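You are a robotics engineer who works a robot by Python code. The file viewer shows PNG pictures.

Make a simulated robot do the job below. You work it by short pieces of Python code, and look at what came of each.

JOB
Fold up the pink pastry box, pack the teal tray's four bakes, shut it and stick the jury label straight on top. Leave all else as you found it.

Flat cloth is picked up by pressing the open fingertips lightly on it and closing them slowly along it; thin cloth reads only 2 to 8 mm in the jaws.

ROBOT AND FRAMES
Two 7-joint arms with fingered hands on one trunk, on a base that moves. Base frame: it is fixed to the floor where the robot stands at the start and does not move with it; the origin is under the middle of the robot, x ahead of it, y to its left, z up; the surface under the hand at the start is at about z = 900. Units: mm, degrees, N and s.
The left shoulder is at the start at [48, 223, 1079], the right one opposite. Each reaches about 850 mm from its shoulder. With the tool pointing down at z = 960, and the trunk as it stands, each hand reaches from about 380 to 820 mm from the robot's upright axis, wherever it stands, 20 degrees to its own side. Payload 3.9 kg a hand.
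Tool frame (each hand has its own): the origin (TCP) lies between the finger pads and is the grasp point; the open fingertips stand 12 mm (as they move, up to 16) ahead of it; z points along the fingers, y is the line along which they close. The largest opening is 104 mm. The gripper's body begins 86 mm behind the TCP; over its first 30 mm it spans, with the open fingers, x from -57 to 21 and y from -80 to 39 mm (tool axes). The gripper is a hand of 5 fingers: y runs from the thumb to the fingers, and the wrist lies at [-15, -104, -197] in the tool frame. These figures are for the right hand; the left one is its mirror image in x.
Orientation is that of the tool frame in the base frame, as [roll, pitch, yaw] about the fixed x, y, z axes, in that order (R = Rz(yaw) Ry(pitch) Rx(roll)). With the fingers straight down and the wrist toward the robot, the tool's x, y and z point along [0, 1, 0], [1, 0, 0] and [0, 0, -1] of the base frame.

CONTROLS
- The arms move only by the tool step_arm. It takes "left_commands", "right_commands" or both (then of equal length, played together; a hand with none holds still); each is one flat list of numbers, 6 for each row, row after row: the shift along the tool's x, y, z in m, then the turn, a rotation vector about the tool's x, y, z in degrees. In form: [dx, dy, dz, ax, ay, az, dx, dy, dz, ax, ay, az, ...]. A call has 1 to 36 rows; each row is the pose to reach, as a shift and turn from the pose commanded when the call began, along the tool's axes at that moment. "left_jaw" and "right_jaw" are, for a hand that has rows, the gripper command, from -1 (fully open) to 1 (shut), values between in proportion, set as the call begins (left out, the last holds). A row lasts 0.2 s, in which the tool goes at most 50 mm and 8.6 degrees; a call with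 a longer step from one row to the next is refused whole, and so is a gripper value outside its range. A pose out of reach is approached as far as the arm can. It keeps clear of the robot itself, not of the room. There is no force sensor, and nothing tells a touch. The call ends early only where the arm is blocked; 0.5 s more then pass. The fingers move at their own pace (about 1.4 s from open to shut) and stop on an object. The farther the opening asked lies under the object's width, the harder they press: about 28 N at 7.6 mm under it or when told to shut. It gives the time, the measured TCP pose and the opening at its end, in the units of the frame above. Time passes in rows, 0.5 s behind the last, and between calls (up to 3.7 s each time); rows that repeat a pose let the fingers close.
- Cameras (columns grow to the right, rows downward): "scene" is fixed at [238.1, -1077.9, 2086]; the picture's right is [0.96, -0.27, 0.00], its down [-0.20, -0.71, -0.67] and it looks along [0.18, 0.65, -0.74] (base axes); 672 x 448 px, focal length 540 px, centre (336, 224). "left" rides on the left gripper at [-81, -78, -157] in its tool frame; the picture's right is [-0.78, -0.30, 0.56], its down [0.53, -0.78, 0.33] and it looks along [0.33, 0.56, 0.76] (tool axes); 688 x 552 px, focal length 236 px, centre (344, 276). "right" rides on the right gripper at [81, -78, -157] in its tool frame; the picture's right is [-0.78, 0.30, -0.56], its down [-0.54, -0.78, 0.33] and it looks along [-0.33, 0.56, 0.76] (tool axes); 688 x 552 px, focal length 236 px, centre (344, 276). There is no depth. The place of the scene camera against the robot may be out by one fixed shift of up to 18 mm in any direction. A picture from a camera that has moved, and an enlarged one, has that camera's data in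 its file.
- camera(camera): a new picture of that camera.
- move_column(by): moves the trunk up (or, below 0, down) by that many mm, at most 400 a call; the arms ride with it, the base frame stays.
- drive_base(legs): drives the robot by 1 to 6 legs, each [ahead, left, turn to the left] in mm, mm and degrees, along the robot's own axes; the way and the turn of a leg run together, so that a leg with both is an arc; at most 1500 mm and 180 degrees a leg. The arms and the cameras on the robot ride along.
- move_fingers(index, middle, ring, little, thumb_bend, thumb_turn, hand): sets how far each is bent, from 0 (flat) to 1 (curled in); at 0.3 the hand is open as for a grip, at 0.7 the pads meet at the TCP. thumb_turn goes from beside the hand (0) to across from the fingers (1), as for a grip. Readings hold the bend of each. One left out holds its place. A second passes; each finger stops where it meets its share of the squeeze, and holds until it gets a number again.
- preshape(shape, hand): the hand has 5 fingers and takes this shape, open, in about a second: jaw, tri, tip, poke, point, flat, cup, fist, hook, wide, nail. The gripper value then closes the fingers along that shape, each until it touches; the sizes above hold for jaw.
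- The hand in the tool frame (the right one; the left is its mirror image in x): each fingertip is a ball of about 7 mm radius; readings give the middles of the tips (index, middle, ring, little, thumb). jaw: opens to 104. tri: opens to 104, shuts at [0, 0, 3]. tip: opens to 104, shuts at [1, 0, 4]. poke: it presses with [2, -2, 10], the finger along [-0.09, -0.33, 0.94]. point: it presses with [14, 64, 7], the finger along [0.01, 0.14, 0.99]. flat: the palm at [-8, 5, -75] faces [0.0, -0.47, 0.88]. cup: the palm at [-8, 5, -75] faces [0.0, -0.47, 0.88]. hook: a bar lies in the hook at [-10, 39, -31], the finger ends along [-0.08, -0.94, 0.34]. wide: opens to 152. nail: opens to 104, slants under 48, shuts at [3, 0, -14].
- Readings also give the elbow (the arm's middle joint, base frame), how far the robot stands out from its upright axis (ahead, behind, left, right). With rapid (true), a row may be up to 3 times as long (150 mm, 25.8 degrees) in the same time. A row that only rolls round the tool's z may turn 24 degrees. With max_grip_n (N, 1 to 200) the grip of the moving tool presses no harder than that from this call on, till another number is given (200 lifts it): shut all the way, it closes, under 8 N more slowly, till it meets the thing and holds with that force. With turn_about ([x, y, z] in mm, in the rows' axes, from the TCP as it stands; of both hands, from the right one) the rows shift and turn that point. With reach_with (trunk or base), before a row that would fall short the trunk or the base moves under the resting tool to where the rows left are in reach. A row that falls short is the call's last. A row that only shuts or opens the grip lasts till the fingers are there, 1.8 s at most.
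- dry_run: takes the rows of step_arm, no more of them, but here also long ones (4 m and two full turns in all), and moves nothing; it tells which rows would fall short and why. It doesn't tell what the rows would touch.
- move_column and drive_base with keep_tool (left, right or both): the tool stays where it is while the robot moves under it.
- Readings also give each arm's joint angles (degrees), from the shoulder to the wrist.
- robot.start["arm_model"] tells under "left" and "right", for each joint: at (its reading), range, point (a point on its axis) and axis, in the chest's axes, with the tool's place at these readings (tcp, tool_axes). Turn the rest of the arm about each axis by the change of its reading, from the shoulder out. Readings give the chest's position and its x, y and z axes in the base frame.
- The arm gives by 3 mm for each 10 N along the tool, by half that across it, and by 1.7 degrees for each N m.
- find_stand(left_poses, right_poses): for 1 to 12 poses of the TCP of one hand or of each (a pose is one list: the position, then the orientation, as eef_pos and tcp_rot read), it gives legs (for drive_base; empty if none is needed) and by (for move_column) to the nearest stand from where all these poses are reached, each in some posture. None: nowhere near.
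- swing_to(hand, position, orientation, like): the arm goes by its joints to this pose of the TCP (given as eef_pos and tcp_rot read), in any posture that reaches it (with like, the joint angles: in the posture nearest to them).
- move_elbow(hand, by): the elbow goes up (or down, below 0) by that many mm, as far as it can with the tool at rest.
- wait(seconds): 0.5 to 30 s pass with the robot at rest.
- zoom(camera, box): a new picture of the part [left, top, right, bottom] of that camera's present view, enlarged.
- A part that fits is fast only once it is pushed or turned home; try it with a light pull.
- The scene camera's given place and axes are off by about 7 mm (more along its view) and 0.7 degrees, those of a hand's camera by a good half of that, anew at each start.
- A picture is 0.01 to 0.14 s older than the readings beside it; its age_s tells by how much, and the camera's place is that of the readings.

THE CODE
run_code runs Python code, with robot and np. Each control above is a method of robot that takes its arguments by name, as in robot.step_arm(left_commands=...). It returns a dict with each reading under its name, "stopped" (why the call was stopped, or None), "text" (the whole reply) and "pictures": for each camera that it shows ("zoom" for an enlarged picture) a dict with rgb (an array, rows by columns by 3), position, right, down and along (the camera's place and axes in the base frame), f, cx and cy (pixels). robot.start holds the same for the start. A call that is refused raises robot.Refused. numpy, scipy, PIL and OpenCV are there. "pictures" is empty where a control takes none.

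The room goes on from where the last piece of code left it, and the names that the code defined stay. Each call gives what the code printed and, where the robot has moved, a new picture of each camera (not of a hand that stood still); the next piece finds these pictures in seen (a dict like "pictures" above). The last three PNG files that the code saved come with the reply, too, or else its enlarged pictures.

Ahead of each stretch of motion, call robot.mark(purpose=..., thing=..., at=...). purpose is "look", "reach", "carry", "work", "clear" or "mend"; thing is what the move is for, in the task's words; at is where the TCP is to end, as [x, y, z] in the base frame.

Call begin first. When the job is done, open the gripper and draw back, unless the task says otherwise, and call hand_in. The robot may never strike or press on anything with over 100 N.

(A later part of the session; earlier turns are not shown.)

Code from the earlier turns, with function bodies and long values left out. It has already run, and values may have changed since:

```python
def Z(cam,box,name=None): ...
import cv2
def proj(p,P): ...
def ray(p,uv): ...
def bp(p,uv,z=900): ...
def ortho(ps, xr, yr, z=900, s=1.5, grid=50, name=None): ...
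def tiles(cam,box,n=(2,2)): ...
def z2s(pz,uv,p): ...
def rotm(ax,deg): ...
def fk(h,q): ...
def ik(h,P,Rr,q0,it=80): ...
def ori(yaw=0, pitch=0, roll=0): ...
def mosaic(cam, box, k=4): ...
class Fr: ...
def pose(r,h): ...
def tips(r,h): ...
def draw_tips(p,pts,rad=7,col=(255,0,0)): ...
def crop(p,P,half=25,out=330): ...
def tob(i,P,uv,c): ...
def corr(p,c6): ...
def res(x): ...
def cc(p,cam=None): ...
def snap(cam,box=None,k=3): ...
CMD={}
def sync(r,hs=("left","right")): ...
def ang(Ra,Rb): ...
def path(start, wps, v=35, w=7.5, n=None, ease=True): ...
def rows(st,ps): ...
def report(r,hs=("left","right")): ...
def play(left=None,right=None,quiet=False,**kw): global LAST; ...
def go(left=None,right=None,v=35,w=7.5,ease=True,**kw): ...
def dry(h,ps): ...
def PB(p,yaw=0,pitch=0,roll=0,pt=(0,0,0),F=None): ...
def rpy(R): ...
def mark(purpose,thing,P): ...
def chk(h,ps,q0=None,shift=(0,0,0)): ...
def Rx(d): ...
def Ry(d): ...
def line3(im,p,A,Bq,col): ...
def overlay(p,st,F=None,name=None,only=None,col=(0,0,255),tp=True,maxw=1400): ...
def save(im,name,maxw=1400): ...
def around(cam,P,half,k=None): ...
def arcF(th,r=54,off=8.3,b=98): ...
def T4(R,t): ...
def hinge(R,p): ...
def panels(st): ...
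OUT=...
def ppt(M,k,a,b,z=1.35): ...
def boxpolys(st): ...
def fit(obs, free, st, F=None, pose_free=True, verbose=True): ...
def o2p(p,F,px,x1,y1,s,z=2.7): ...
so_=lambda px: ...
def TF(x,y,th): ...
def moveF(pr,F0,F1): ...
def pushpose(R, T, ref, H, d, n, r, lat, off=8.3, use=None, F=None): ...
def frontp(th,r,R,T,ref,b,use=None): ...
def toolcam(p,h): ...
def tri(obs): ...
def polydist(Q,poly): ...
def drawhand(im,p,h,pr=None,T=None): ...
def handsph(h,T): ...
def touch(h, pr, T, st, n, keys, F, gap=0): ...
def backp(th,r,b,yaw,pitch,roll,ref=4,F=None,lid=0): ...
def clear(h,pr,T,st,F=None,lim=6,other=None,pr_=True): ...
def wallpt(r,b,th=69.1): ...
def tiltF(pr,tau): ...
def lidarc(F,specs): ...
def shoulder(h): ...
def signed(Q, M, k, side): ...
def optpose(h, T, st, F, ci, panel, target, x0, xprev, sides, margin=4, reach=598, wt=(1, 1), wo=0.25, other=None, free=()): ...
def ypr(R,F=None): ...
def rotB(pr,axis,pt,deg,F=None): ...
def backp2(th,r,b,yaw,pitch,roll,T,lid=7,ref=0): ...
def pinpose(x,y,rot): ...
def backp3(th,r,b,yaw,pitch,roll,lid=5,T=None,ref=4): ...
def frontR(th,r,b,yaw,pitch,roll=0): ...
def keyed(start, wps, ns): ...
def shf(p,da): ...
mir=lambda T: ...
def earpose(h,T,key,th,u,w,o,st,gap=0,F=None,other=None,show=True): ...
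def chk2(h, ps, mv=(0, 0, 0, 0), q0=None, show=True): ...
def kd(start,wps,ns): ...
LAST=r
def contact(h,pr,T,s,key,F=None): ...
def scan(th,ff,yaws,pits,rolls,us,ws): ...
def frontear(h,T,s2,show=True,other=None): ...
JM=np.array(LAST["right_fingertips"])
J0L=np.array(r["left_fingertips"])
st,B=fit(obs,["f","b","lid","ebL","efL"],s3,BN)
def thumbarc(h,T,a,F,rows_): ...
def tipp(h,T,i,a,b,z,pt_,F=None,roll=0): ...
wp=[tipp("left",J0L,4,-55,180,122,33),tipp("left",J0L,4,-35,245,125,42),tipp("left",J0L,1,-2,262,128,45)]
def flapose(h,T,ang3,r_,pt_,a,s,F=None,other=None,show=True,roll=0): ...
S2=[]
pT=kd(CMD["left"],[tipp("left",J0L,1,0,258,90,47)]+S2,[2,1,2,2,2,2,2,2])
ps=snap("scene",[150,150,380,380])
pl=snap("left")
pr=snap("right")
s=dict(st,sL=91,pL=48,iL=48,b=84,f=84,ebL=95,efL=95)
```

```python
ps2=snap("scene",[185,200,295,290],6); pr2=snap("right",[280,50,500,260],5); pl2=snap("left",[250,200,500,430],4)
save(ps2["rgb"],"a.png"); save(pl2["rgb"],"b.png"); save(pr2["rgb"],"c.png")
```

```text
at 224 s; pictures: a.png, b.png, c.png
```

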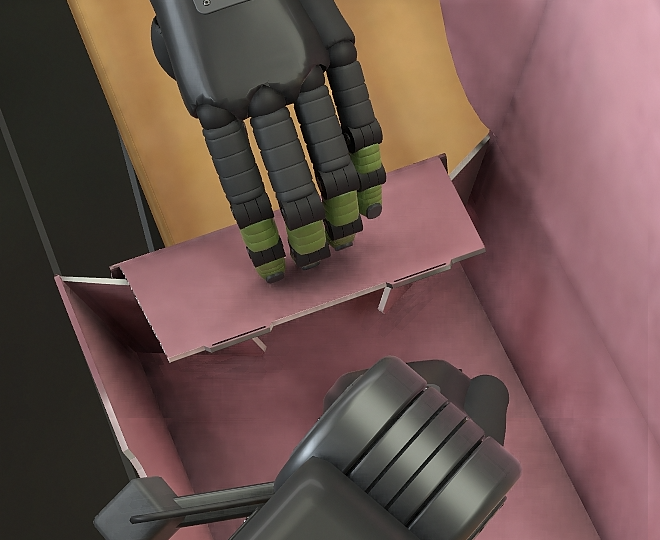

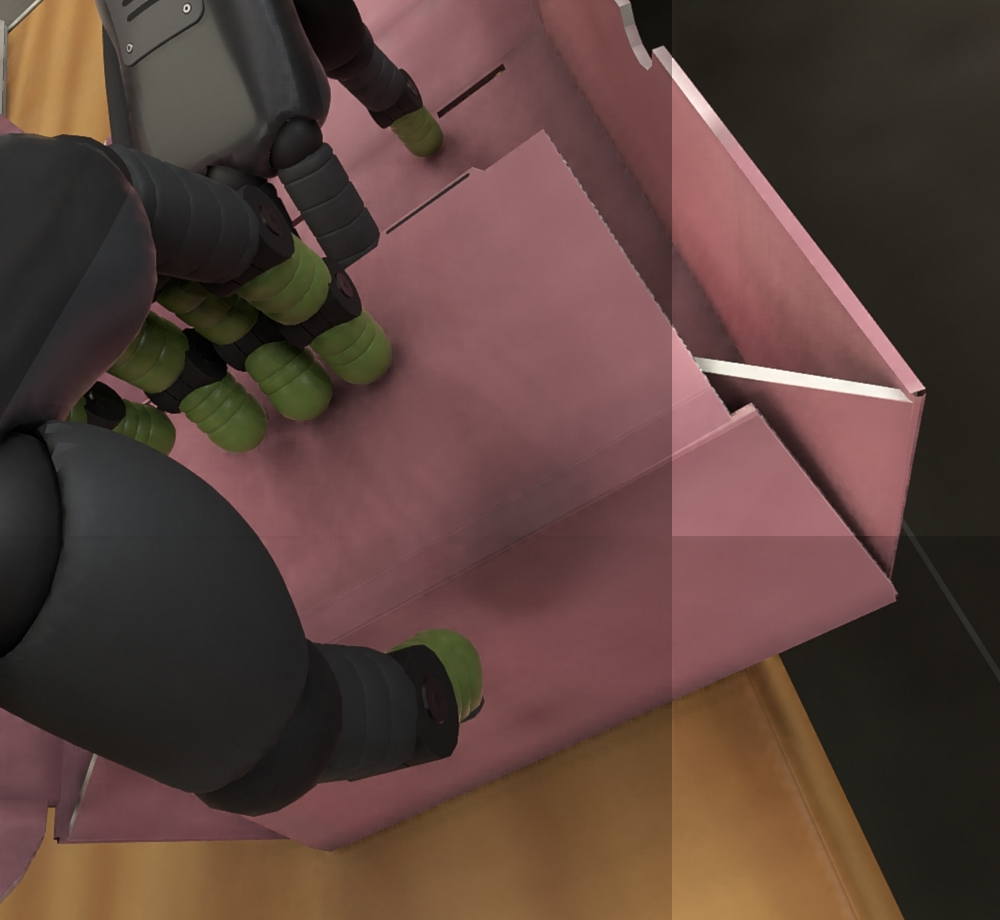

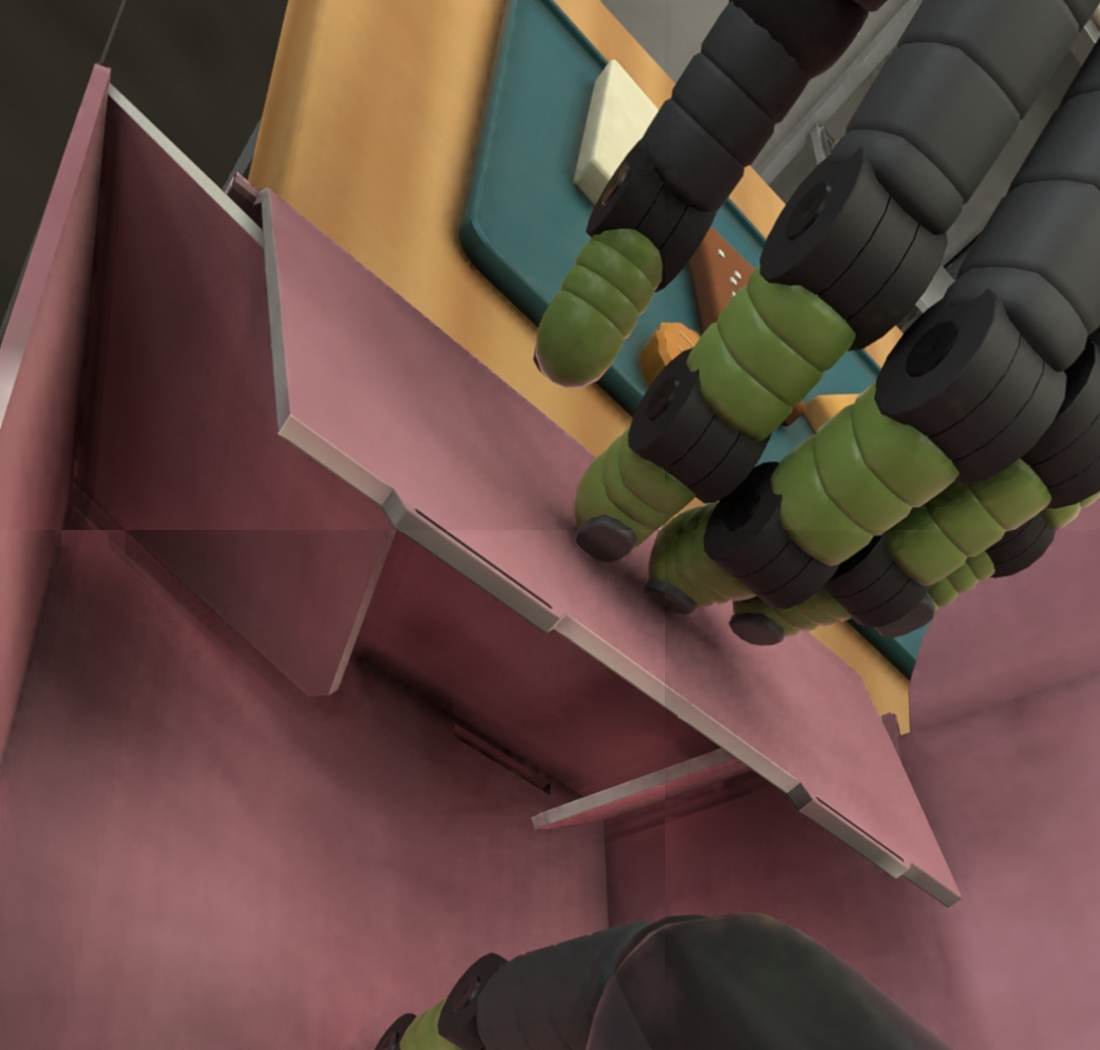

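```python
obs=[(ps2,(168,359),"iL",-73,273.7,-1.35),(ps2,(485,249),"iL",73,273.7,-1.35),(ps2,(110,266),"sL",-80,197,0),(ps2,(446,155),"sL",80,197,0),(ps2,(57,277),"f",-151.7,120.6,0),(ps2,(265,350),"efL",-84,193.6,0),(ps2,(381,311),"ebL",84,193.6,0),(ps2,(491,134),"b",151.7,120.6,0),
(pr2,(102,68),"f",-151.7,120.6,0),(pr2,(284,427),"iL",-73,273.7,0),(pr2,(955,900),"iL",73,273.7,0),(pr2,(325,692),"efL",-84,193.6,0),(pr2,(535,822),"ebL",84,193.6,0),(pl2,(543,131),"iL",-73,273.7,-1.35),(pl2,(752,406),"sL",-80,197,0),(pl2,(921,390),"f",-151.7,120.6,0),(pl2,(895,598),"base",-79,123,0),(pl2,(330,850),"base",79,123,-1.35),
(ps,(294,507),"base",-41.7,-116.7),(ps,(386,469),"base",41.7,-116.7),(ps,(490,604),"iR",73,-273.7),(ps,(505,262),"lid",305.7,-112),(ps,(403,92),"lid",305.7,112),(ps,(339,78),"wL",277.4,176)]
st,B=fit(obs,["f","b","lid","ebL","efL","sL","pL","iL","wL"],dict(st,b=66,sL=95,pL=60,iL=20,ebL=128,efL=117),B)
overlay(ps,st,B,"a.png"); overlay(pl2,st,B,"b.png"); overlay(pr2,st,B,"c.png")
M=panels(st); print([ppt(M,k,s_*147,170,0).round(1) for k,s_ in(("efL",-1),("ebL",1))],ppt(M,"iL",0,203.5,0).round(1),ppt(M,"iL",0,273.7,0).round(1),B.l(tips(LAST,"left")).round(1))
```

```text
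pose [ 243.1 -183.7] 10.49 {'f': 70.7, 'b': 67.2, 'lid': 0.2, 'ebL': 130.5, 'efL': 126.7, 'sL': 100.2, 'pL': 67.0, 'iL': 0.8, 'wL': 28.1} res [ 0.1  0.2 -0.5 -0.3 -0.   2.5 -1.   1.2 -0.7  0.6  0.2  0.1 -0.4  1.   0.4 -0.8 -0.5 -0.   0.1 -0.7 -0.3  0.   0.2  0.1  0.1 -0.2 -0.5  1.5 -0.   1.9 -0.5  2.3 -0.4
  1.1  1.1  1.7  0.4  0.1 -0.8  2.2  1.6 -0.9  1.6  2.6 -1.6  0.6  0.4  1. ]
[array([-63.8,  90.6,  78.7]), array([70.5, 88. , 78.7])] [  0.  104.1  75.1] [ 0.  35.4 89.7] [[-18.3  65.5  94.3]
 [ -0.9  66.   93.9]
 [ 14.5  65.9  98.6]
 [ 30.5  66.2 110.2]
 [-11.5 132.8  81.2]]
at 224 s; pictures: a.png, b.png, c.png
```

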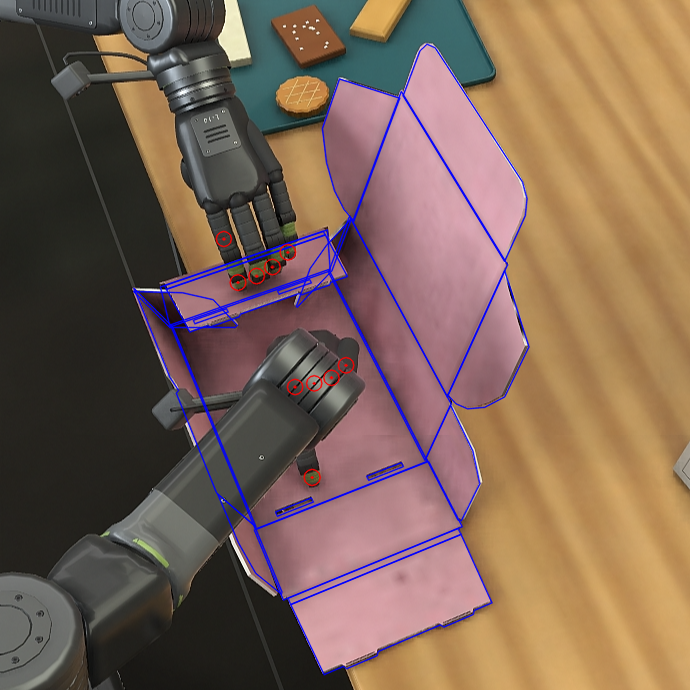

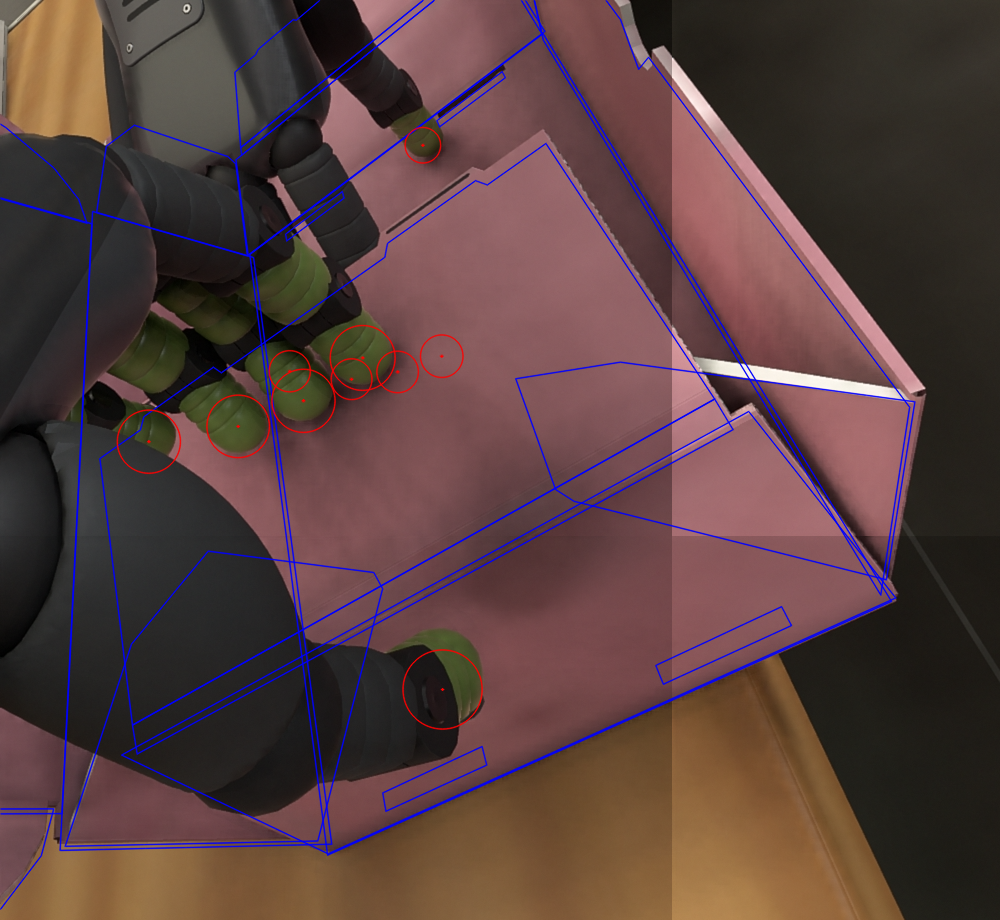

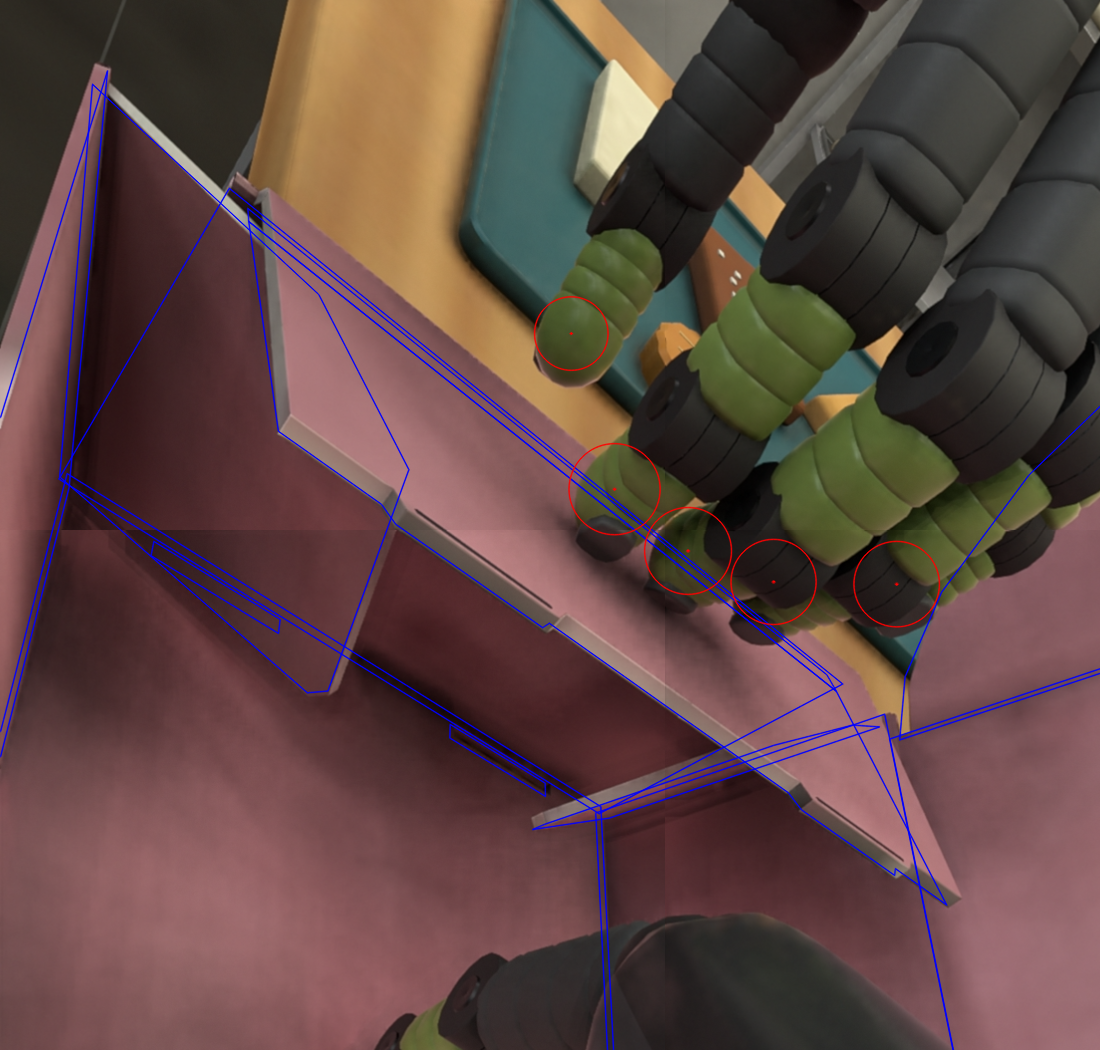

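```python
oth=(pose(LAST,"left"),J0L)
sF=dict(st,f=83.5,efL=135)
T2=JM.copy()
def wallpush(f_,z,b_=-12,yaw=8):
    s=dict(st,f=f_); M=panels(s); p=ppt(M,"f",-79-z,b_,-9); N,C,rr=handsph("right",JM)
    pr_=PB(p,yaw,0,0,pt=JM[4])
    for it in range(5):
        q=(B.l(C@pr_[1].T+pr_[0])-M["f"][:3,3])@M["f"][:3,:3]; m=np.char.startswith(N,"thumb"); d=(polydist(q,OUT["f"])-rr)[m].min(); pr_=(pr_[0]+B.R@M["f"][:3,2]*d,pr_[1])
    return pr_
W0=wallpush(62,56); W1=wallpush(72,56); W2=wallpush(84,56); W3=wallpush(77,58)
def lidpull(b_,lid_,gap=0,bb=10,dep=24,pitch=22,yaw=5):
    s=dict(st,b=b_,lid=lid_,tuck=lid_*0.2); M=panels(s); p=ppt(M,"tuck",373-dep,bb,-9); n=-M["tuck"][:3,2]
    T2=JM.copy(); pr_=PB(p,yaw,pitch,0,pt=JM[1]); N,C,rr=handsph("right",JM); m=~np.char.startswith(N,"thumb")&(N!="palm")&(N!="wrist")&(N!="cam")
    pr_=(pr_[0]+B.R@n*25,pr_[1])
    for it in range(12):
        q=(B.l(C@pr_[1].T+pr_[0])-M["tuck"][:3,3])@M["tuck"][:3,:3]; d=(polydist(q,OUT["tuck"])-rr)[m].min()-gap; pr_=(pr_[0]-B.R@n*d,pr_[1])
    return pr_,s
H0,sh0=lidpull(66,0,gap=14,dep=14,pitch=14)
print(B.l(H0[0]).round(),B.l(H0[0]+H0[1]@JM[1]).round(),ppt(panels(st),"tuck",373,0).round()); clear("right",H0,JM,st,lim=25)
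wp=[PB([-8,-48,45],70),PB([-45,-28,96],36),PB(B.l(W0[0])+[0,0,32],12),W0,W1,W2,W3,PB(B.l(W3[0])+[-3,0,40],8),PB([20,-5,230],6,8),(H0[0]+B.R@[-45,0,62],H0[1]),(H0[0]+B.R@[0,0,40],H0[1]),H0]
pR=kd(CMD["right"],wp,[2,4,3,2,1,2,2,1,4,4,2,2])
for p in pR: print(B.l(p[0]).round(),end=""); clear("right",p,JM,st,lim=9,other=oth)
print(chk2("right",pR,show=False)); chk2("right",[H0,lidpull(88,5)[0]])
```

```text
[196.  16. 225.] [246.  10. 234.] [191.   0. 273.]
   thumb3/lid+ 7; thumb3/tuck+ 9
[ -8. -50.  27.]   
[ -8. -48.  45.]   
[-10. -45.  59.]   
[-17. -42.  73.]   
[-26. -38.  85.]   
[-36. -33.  93.]   
[-45. -28.  96.]   
[-56. -20.  93.]   
[-66. -10.  86.]   thumb3/f- 7
[-72.  -5.  77.]   thumb3/f- 9
[-72.  -5.  59.]   
[-72.  -5.  45.]   
[-59.  -5.  54.]   thumb2/f- -1
[-50.  -5.  58.]   thumb3/f+ -10
[-45.  -5.  59.]   thumb3/f+ -7
[-48.  -5.  59.]   thumb3/f+ -10
[-53.  -5.  59.]   thumb3/f- -7
[-56.  -5.  99.]   
[-49.  -6. 136.]   
[-30.  -6. 173.]   
[ -5.  -6. 205.]   
[ 20.  -5. 230.]   
[ 49.  -1. 250.]   
[ 84.   6. 268.]   
[120.  13. 281.]   
[151.  16. 287.]   
[180.  17. 279.]   
[196.  16. 265.]   
[196.  16. 247.]   
[196.  16. 225.]   thumb3/lid+ 7; thumb3/tuck+ 9
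[49, 47, 46, 41, 36, 31, 26, 22, 18, 16, 16, 16, 18, 20, 21, 20, 19, 18, 19, 23, 28, 34, 37, 38, 40, 42, 44, 46, 46, 48]
 ok 50 [ 96  29 -76  69  56 -65  40] elbow [-178. -195.  307.] wrist [ 49. -12. 391.]
 ok 30 [102  47 -80 114  50 -78  66] elbow [-237. -285.  326.] wrist [-125.  -13.  400.]
at 224 s; pictures: none, as the robot has not moved
```

```python
def lidpull(b_,lid_,gap=0,bb=10,dep=21,pitch=14,yaw=10):
    s=dict(st,b=b_,lid=lid_,tuck=lid_*0.2); e=ppt(panels(s),"tuck",373,bb,0)
    return PB(e+[14+gap,0,-dep],yaw,pitch,0,pt=JM[1]),s
H0,sh0=lidpull(66,0,gap=12)
clear("right",H0,JM,st,lim=25); clear("right",lidpull(67.2,0)[0],JM,st,lim=25)
W1=wallpush(72,56,-14,15); W2=wallpush(84,56,-14,15); W3=wallpush(77,58,-14,15); W0=(W1[0]+B.R@[-11,0,1],W1[1])
wp=[PB([-8,-48,45],70),PB([-45,-26,97],40),(W0[0]+[0,0,32],W0[1]),W0,W1,W2,W3,PB(B.l(W3[0])+[-3,0,40],15),PB([25,-2,235],12,8),(H0[0]+B.R@[-45,0,50],H0[1]),(H0[0]+B.R@[-3,0,34],H0[1]),H0]
pR=kd(CMD["right"],wp,[2,4,3,1,1,2,2,1,4,4,1,2])
for p in pR: 
    c=clear("right",p,JM,st,lim=7,other=oth,pr_=False)
    if c: print(B.l(p[0]).round(),c)
print(chk2("right",pR,show=False))
mark("mend","stand the front and back walls up, so that the ears drop under the inner wall",H0[0])
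r=play(right=pR)
ps=snap("scene",[150,130,380,360]); pl2=snap("left",[250,150,500,430],3); 
s=dict(st,f=79.5,efL=125)
overlay(ps,s,B,"a.png"); overlay(pl2,s,B,"b.png");
```

```text
index1/tuck- 10
   index2/tuck- -4
[-66.  -6.  93.] [(7.0, 'index3', 'iL+'), (26.6, 'index1', 'other index1')]
[-71.  -1.  55.] [(4.5, 'index1', 'iL+')]
[-60.  -1.  54.] [(-1.4, 'thumb2', 'f-')]
[-51.  -1.  57.] [(-10.6, 'thumb3', 'f-')]
[-46.  -1.  59.] [(-6.6, 'thumb3', 'f+'), (26.9, 'index1', 'other middle2')]
[-49.  -1.  59.] [(-9.7, 'thumb3', 'f+')]
[-54.  -1.  59.] [(-7.3, 'thumb3', 'f-')]
[-57.  -1.  99.] [(24.6, 'index1', 'other middle1')]
[-48.  -2. 137.] [(26.7, 'index3', 'other middle1')]
[49, 47, 45, 39, 33, 28, 23, 18, 16, 16, 19, 21, 22, 21, 20, 19, 20, 24, 30, 36, 39, 40, 41, 43, 46, 47, 48]
t 230.7 stopped None
left B: [-8.  98.9 85.7] err [ 2.9 -1.3  6. ] rot err [-0.9 -0.4  0. ] w 52.0 bend [0.51, 0.5, 0.5, 0.5, 0.51, 1.0] q [ 77  16 -70  77 102 -63 -41]
right B: [175.2  11.5 241.1] err [ 0.6 -0.5  1.3] rot err [0.1 0.  0.1] w 86.9 bend [0.37, 0.37, 0.37, 0.38, 0.36, 0.98] q [108  34 -94  76  70 -57  42]
at 231 s; pictures: scene, right, left, a.png, b.png
```

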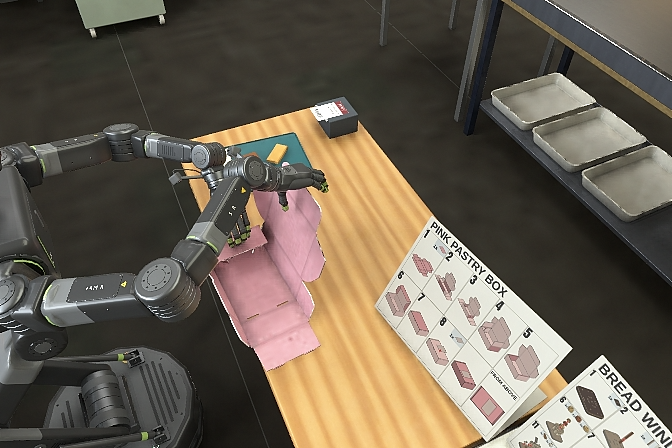

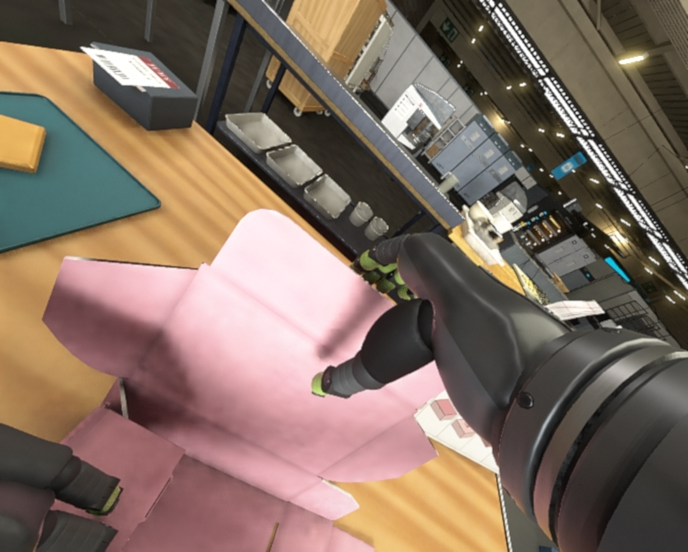

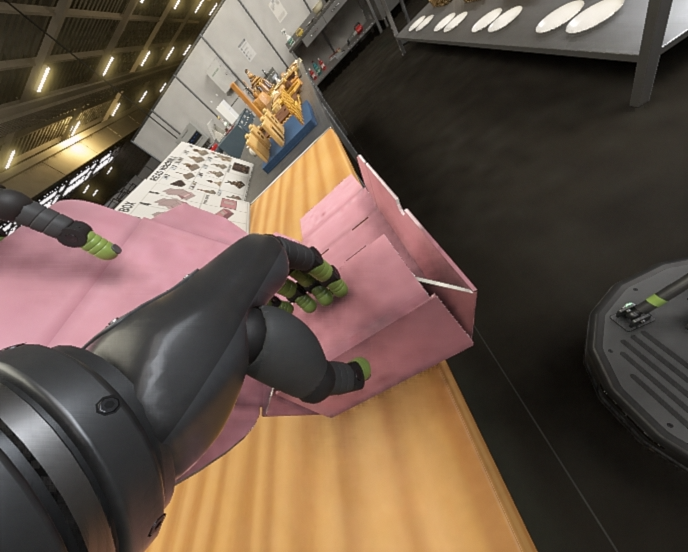

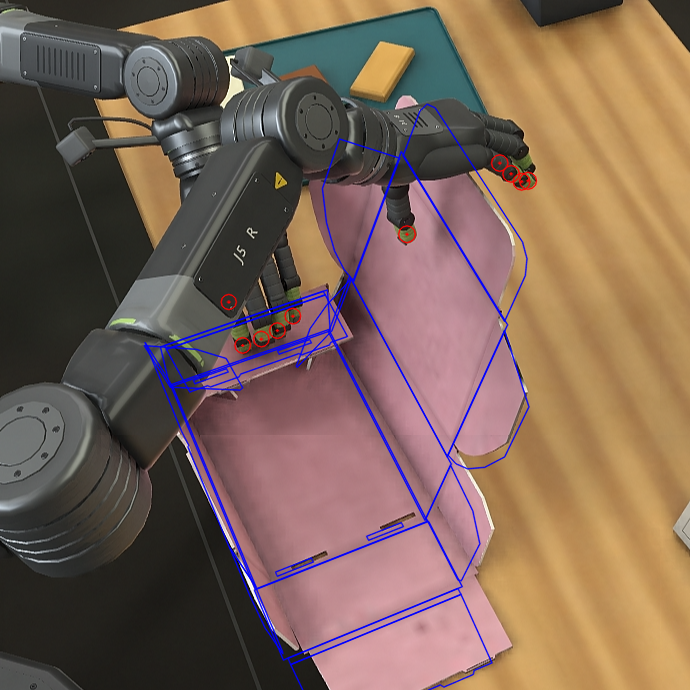

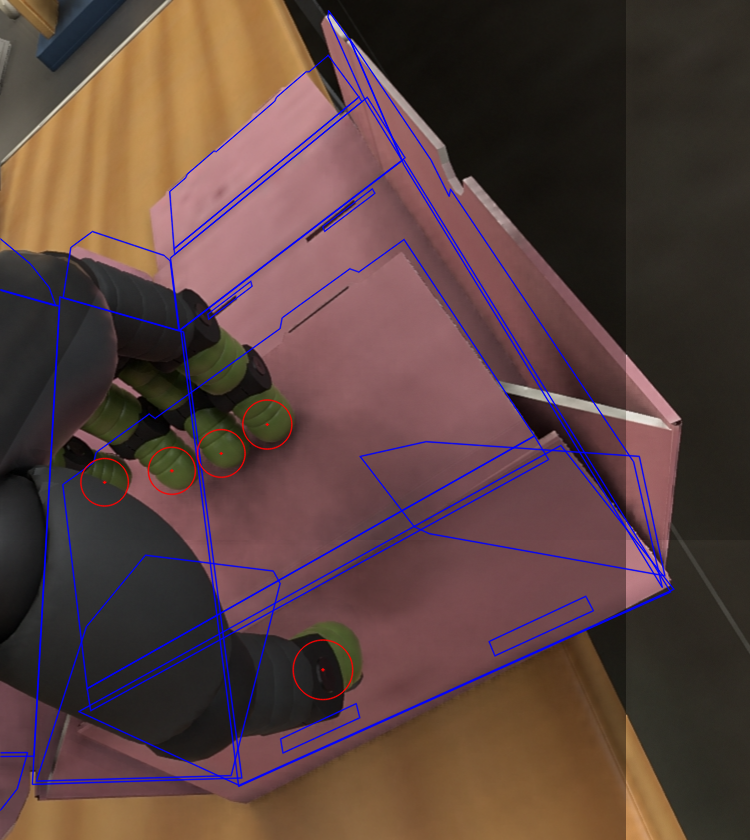

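```python
ps2=snap("scene",[185,200,295,290],6); pr=snap("right"); pl2=snap("left",[250,150,500,430],3)
save(ps2["rgb"],"a.png"); save(pl2["rgb"],"b.png"); pr2=snap("right",[0,230,330,552],3); save(pr2["rgb"],"c.png")
```

```text
at 231 s; pictures: a.png, b.png, c.png
```

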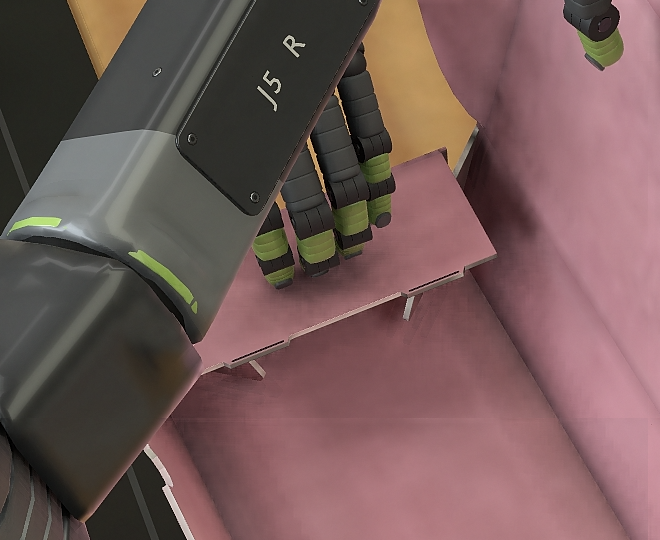

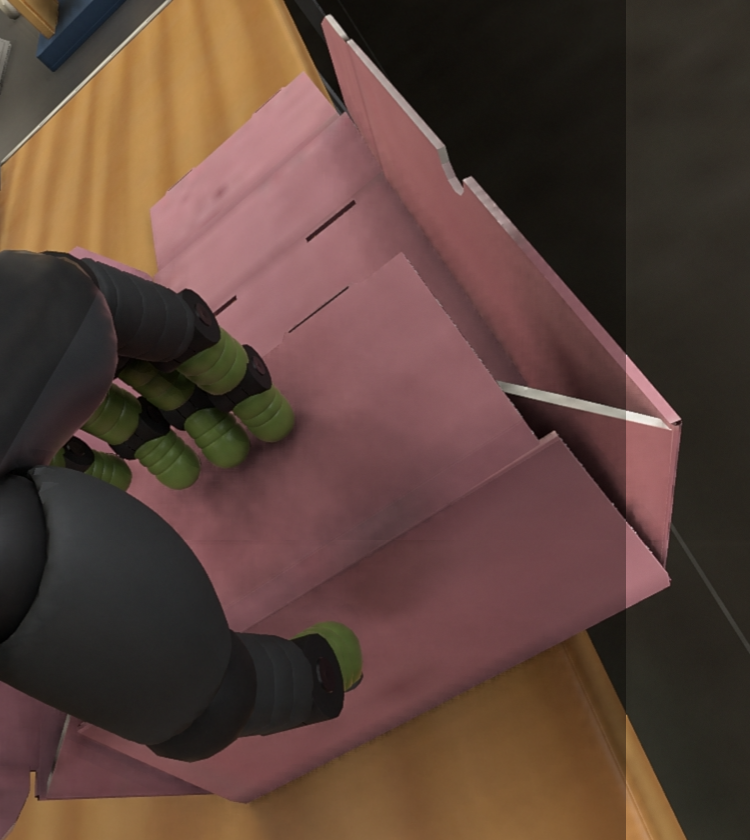

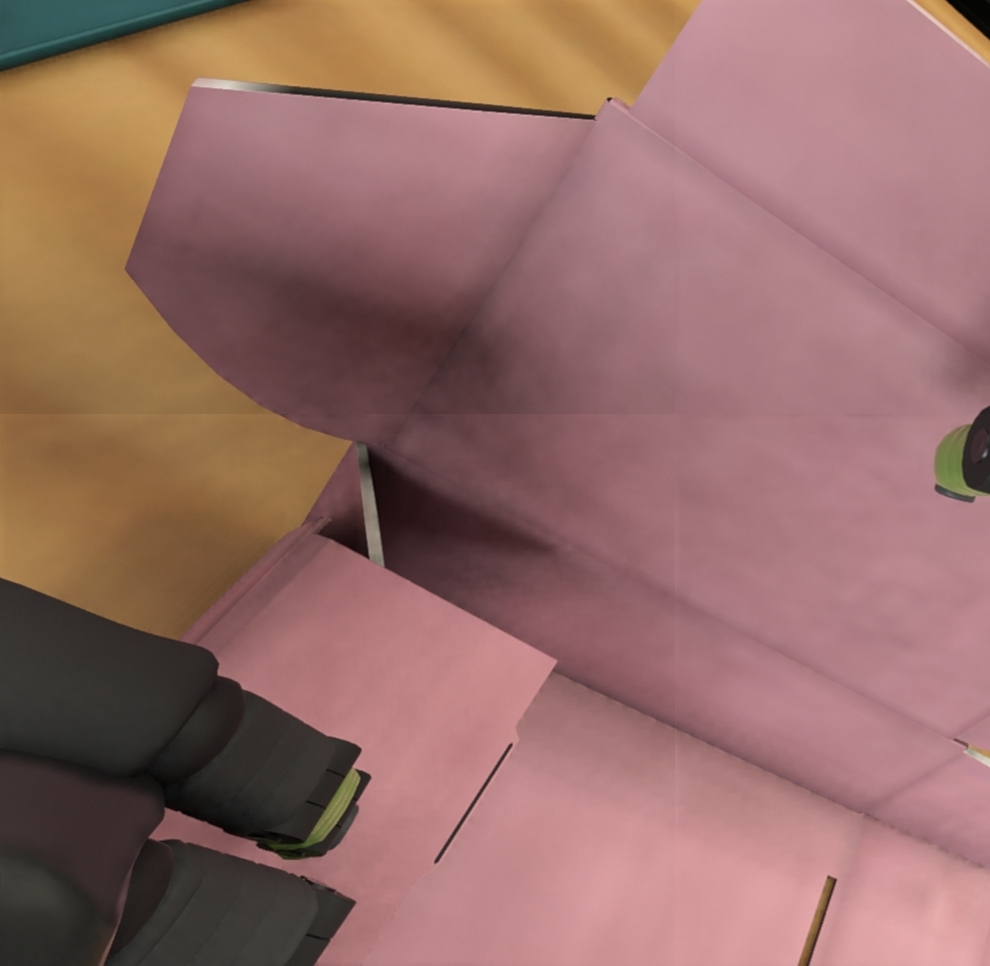

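```python
obs=[(ps2,(496,256),"iL",73,273.7,-1.35),(ps2,(445,148),"sL",80,197,0),(ps2,(262,378),"efL",-84,193.6,0),(ps2,(406,320),"ebL",84,193.6,0),(ps2,(477,125),"b",151.7,120.6,0),
(pl2,(403,253),"iL",-73,273.7,-1.35),(pl2,(555,433),"sL",-80,197,0),(pl2,(677,422),"f",-151.7,120.6,0),(pl2,(669,583),"base",-79,123,0),(pl2,(246,802),"base",79,123,-1.35),(pl2,(331,221),"base",-41.7,-116.7),(pl2,(303,73),"iR",-73,-273.7),(pl2,(151,209),"iR",73,-273.7),(pl2,(343,40),"f",-151.7,-120.6,0),
(pr2,(557,660),"iL",73,273.7,-1.35),(pr2,(362,445),"b",151.7,120.6,0),(pr2,(610,101),"lid",306.7,112.5),(pr2,(194,84),"wL",277.4,176),(pr2,(126,268),"wL",219.7,176),
(ps,(309,559),"base",-41.7,-116.7),(ps,(398,521),"base",41.7,-116.7),(ps,(512,648),"iR",73,-273.7)]
st,B=fit(obs,["f","b","lid","ebL","efL","sL","pL","iL","wL"],dict(st,b=70),B)
overlay(ps,st,B,"a.png"); overlay(pl2,st,B,"b.png"); overlay(pr,st,B,"c.png")
M=panels(st); print([ppt(M,k,s_*147,170,0).round(1) for k,s_ in(("efL",-1),("ebL",1))],ppt(M,"iL",0,203.5,0).round(1),ppt(M,"iL",0,273.7,0).round(1),B.l(tips(LAST,"left")).round(1),B.l(tips(LAST,"right")).round(1),ppt(M,"tuck",373,0).round())
```

```text
pose [ 249.  -181.2] 13.46 {'f': 71.9, 'b': 71.9, 'lid': -0.5, 'ebL': 140.1, 'efL': 138.2, 'sL': 101.0, 'pL': 412.9, 'iL': -336.4, 'wL': 26.3} res [-1.4 -0.1 -1.6  1.5 -0.  -0.  -0.7  2.  -0.9 -0.5 -1.   1.1 -0.5  1.2 -0.6  1.1 -0.9  0.3  0.   0.6 -0.9  1.6  0.3  1.4 -0.5  2.7  1.8  1.5  0.2  1.7 -0.3 -2.1  0.1
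  1.5  0.5  0.5  0.7  0.4 -0.5  2.8 -1.2  1.9 -0.2 -0.1]
[array([-68.7,  83.2,  76.3]), array([69.8, 82.2, 75.9])] [  0.  103.6  76.3] [ 0.  33.4 79.3] [[-17.6  65.9  87.8]
 [ -0.3  64.7  88. ]
 [ 15.1  63.1  92.7]
 [ 31.1  62.4 104.4]
 [ -7.3 131.4  75.9]] [[217.3  13.1 248.5]
 [219.5  -3.3 248.7]
 [220.5 -20.2 253.5]
 [218.7 -35.4 268.3]
 [120.4  -5.  226.4]] [171.   0. 281.]
at 231 s; pictures: a.png, b.png, c.png
```

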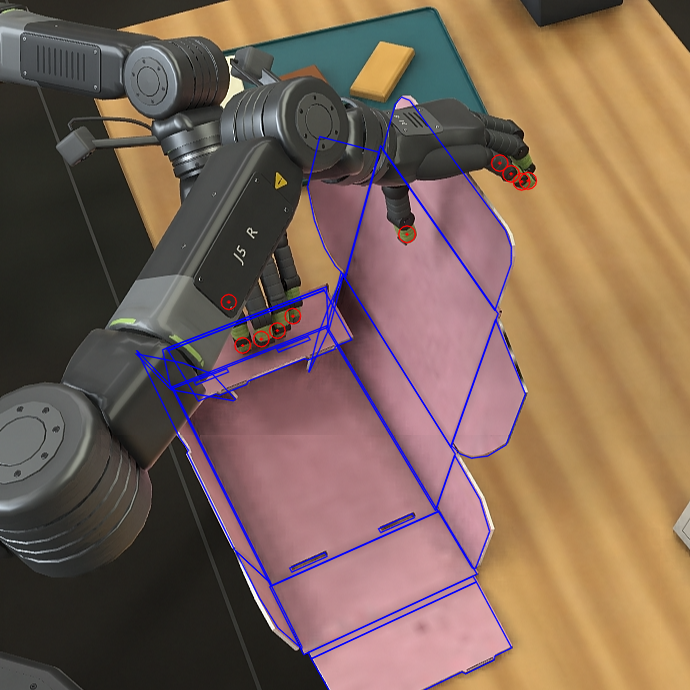

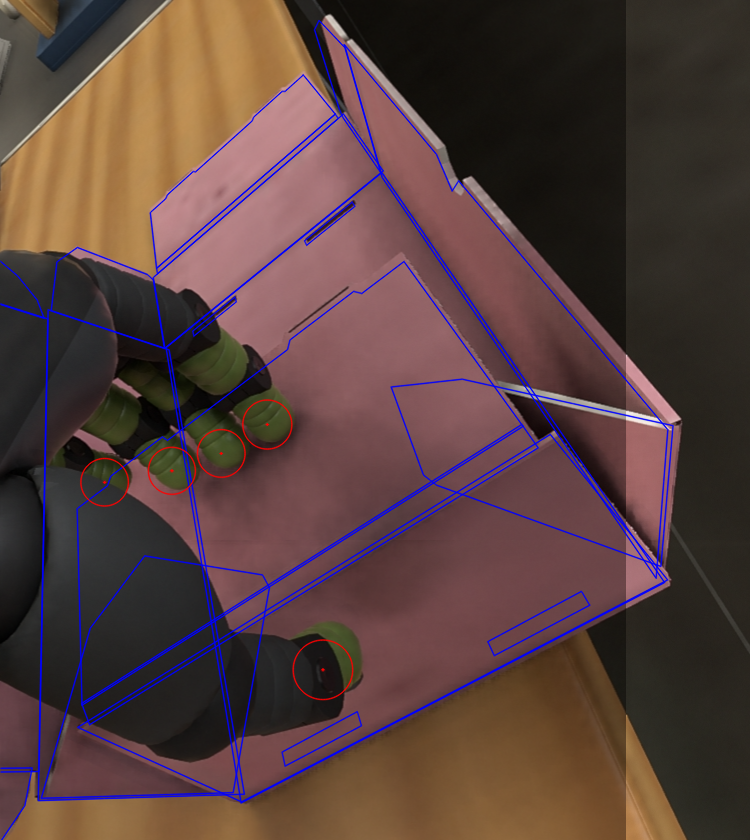

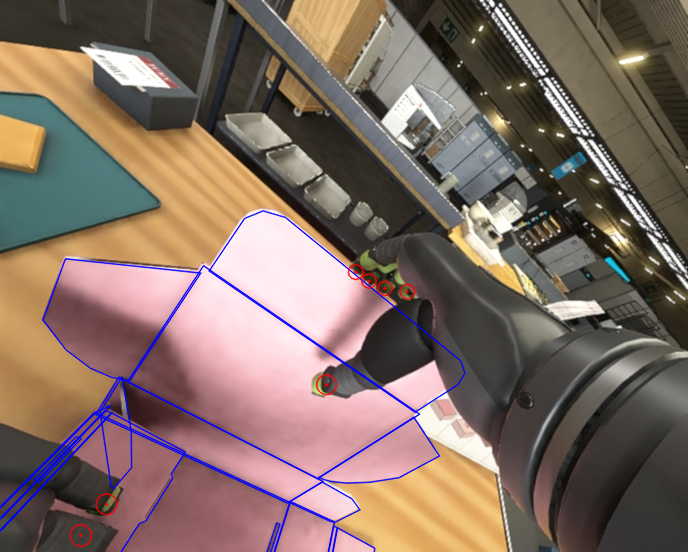

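```python
st.update(pL=72,iL=4)
print(B.l(CMD["left"][0]+CMD["left"][1]@J0L[1]).round(1),ypr(CMD["left"][1]).round(1),ypr(CMD["right"][1]).round(1))
L1=tipp("left",J0L,1,-2,68,88.5,10); L2=tipp("left",J0L,1,-4,77,89.5,8)
Hs=[lidpull(b_,l_,gap=g_,bb=8,yaw=7) for b_,l_,g_ in [(72,0,6),(77,2,2),(83,3,2),(88,4,2),(91,5,2)]]
for p,s in Hs:
    s=dict(s,sL=92,pL=75,iL=4,ebL=95); print(B.l(p[0]).round(),end=""); clear("right",p,JM,s,lim=10,other=(L2,J0L)); clear("left",L2,J0L,s,lim=14)
print(chk2("right",[h[0] for h in Hs],show=False))
```

```text
[-3.3 66.2 81.7] [-93.2  10.    0. ] [ 7. 14.  0.]
[140.  13. 251.]   index2/tuck- 2
   index3/iL- -2; thumb3/pL- 14; thumb3/sL- 14
[103.  13. 259.]   index2/tuck- -2
   index3/iL- -2; thumb3/pL- 14; thumb3/sL- 14
[ 69.  13. 264.]   index2/tuck- -2
   index3/iL- -2; thumb3/pL- 14; thumb3/sL- 14
[ 39.  13. 265.]   index2/tuck- -2
   index3/iL- -2; palm/wL+ 12; thumb3/pL- 14; thumb3/sL- 14
[ 20.  13. 264.]   index2/tuck- -2
   index3/iL- -2; palm/wL+ 1; thumb3/pL- 14; thumb3/sL- 14
[46, 42, 40, 37, 33]
at 231 s; pictures: none, as the robot has not moved
```

```python
L1=tipp("left",J0L,0,-20,68,88.5,10,roll=2); L2=tipp("left",J0L,0,-21,77.5,89.3,8,roll=4)
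pL=kd(CMD["left"],[L1,L2],[2,3]); pR=kd(CMD["right"],[h[0] for h in Hs],[4,2,2,2,2])
r=play(left=pL,right=pR)
ps=snap("scene",[150,130,380,360]); pl2=snap("left",[200,150,500,430],3); pr=snap("right")
s=dict(st,sL=92,pL=76,iL=4,ebL=92,efL=127,b=90,lid=5)
overlay(ps,s,B,"a.png"); overlay(pl2,s,B,"b.png"); overlay(pr,s,B,"c.png");
```

```text
t 233.5 stopped None
left B: [-14.9 109.6  93.6] err [ 0.3 -1.2  4.2] rot err [-0.4  0.3  0.1] w 51.0 bend [0.52, 0.5, 0.5, 0.5, 0.51, 1.0] q [ 79  20 -71  84  96 -61 -34]
right B: [ 21.2  12.4 264.3] err [ 1.6 -0.1  0.4] rot err [ 0.1 -0.1  0.1] w 87.9 bend [0.37, 0.37, 0.37, 0.38, 0.36, 0.98] q [118  49 -94 111  68 -70  61]
at 234 s; pictures: scene, right, left, a.png, b.png, c.png
```

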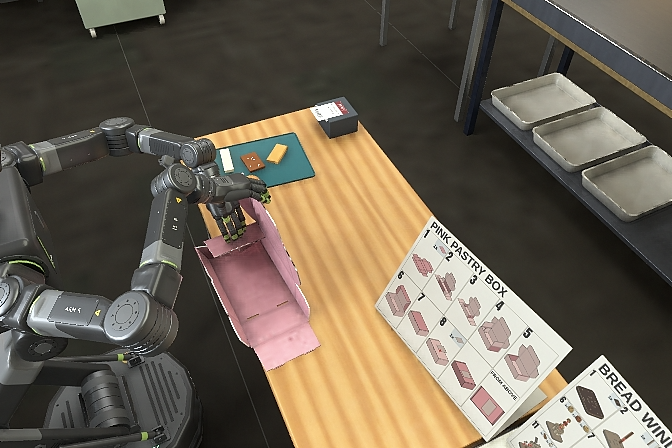

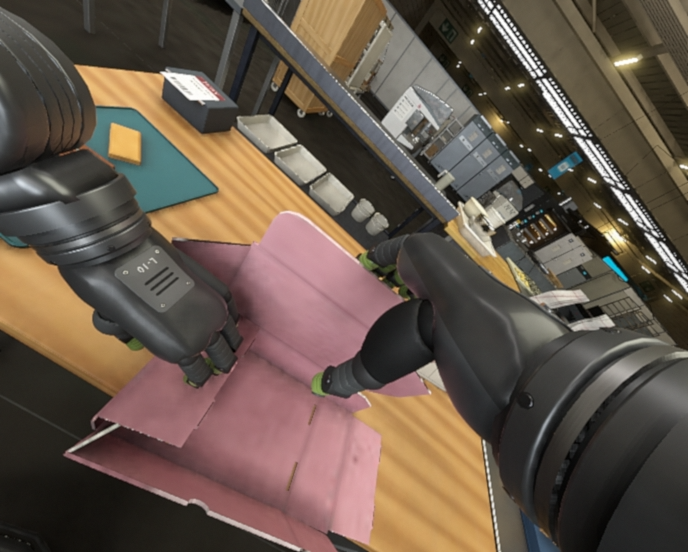

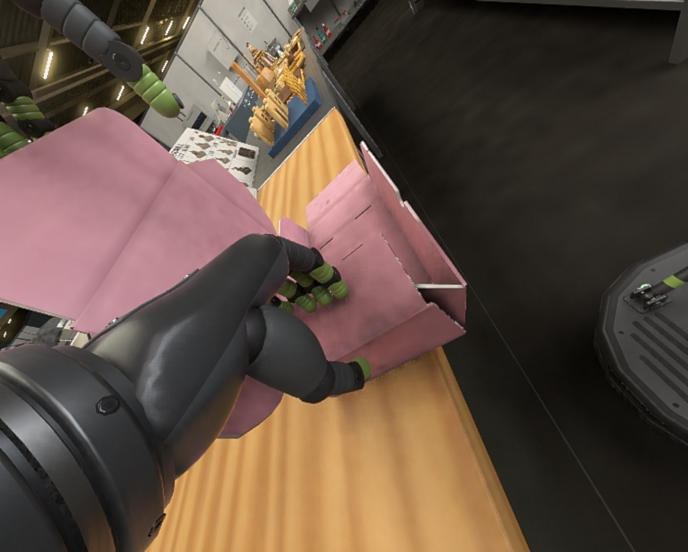

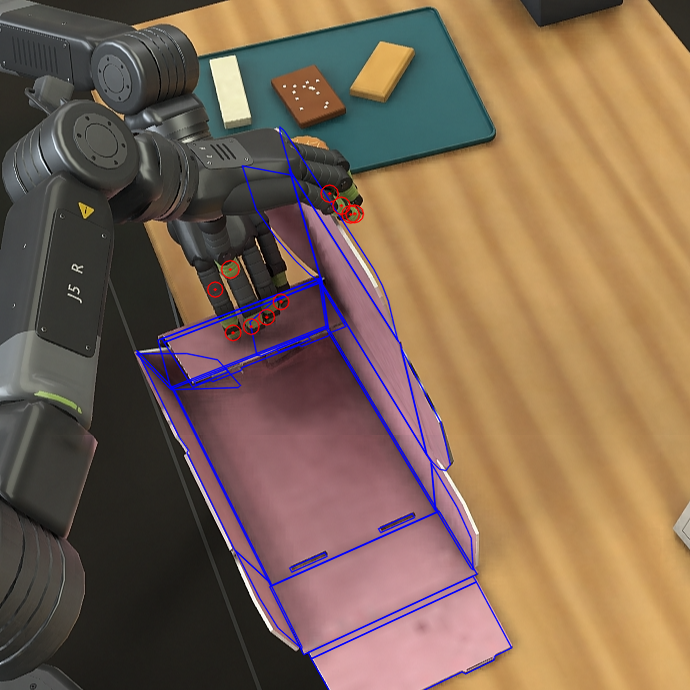

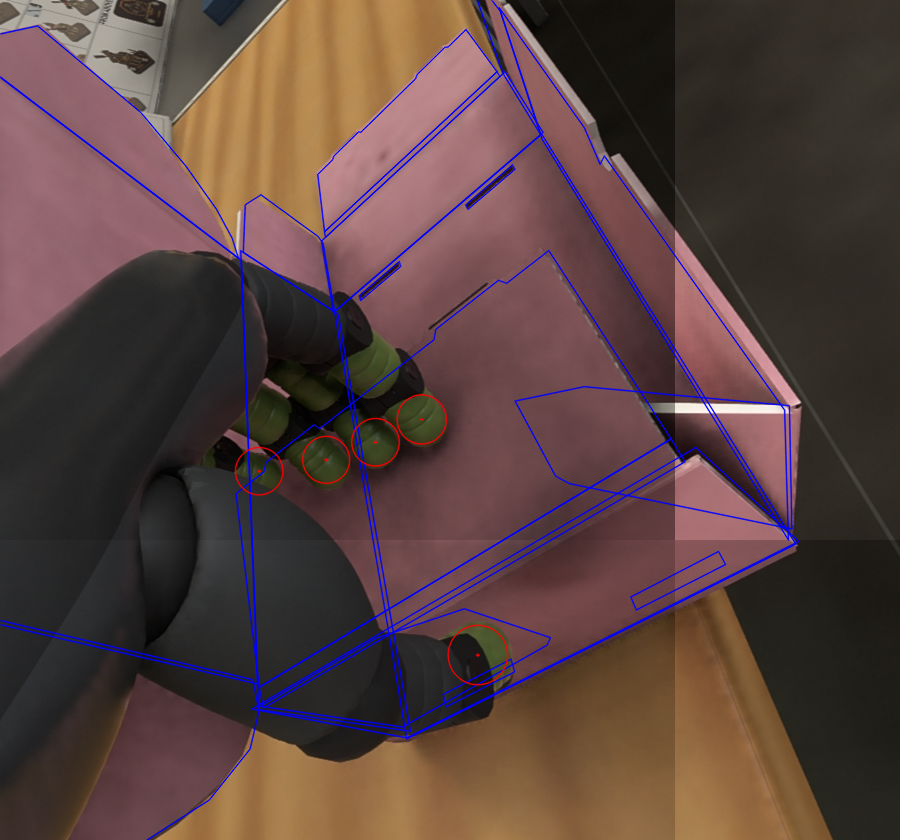

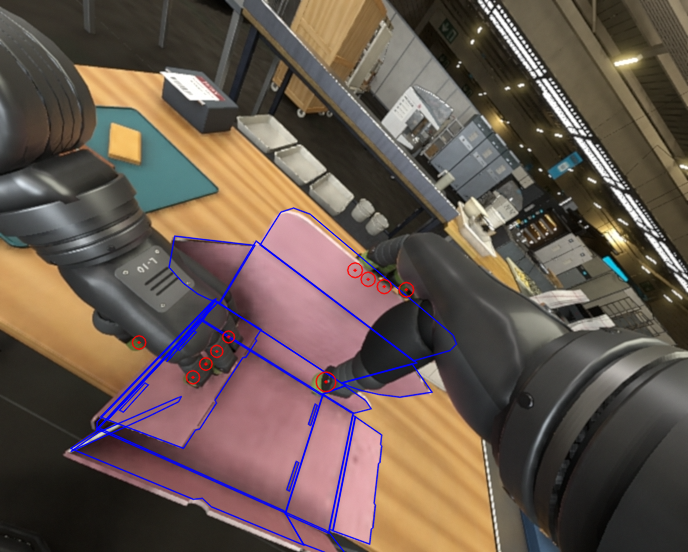

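```python
ps2=snap("scene",[185,200,295,290],6)
im=cv2.resize(ps2["rgb"],None,fx=1.6,fy=1.6,interpolation=cv2.INTER_CUBIC); im=np.clip(255*(im/255.)**0.7,0,255).astype(np.uint8); save(im,"a.png")
s=dict(st,sL=91,pL=76,iL=2,ebL=90,efL=118,b=88,lid=8,f=70.5)
overlay(ps2,s,B,"b.png",only=["ebL","efL","iL","b"],tp=False);
```

```text
at 234 s; pictures: a.png, b.png
```

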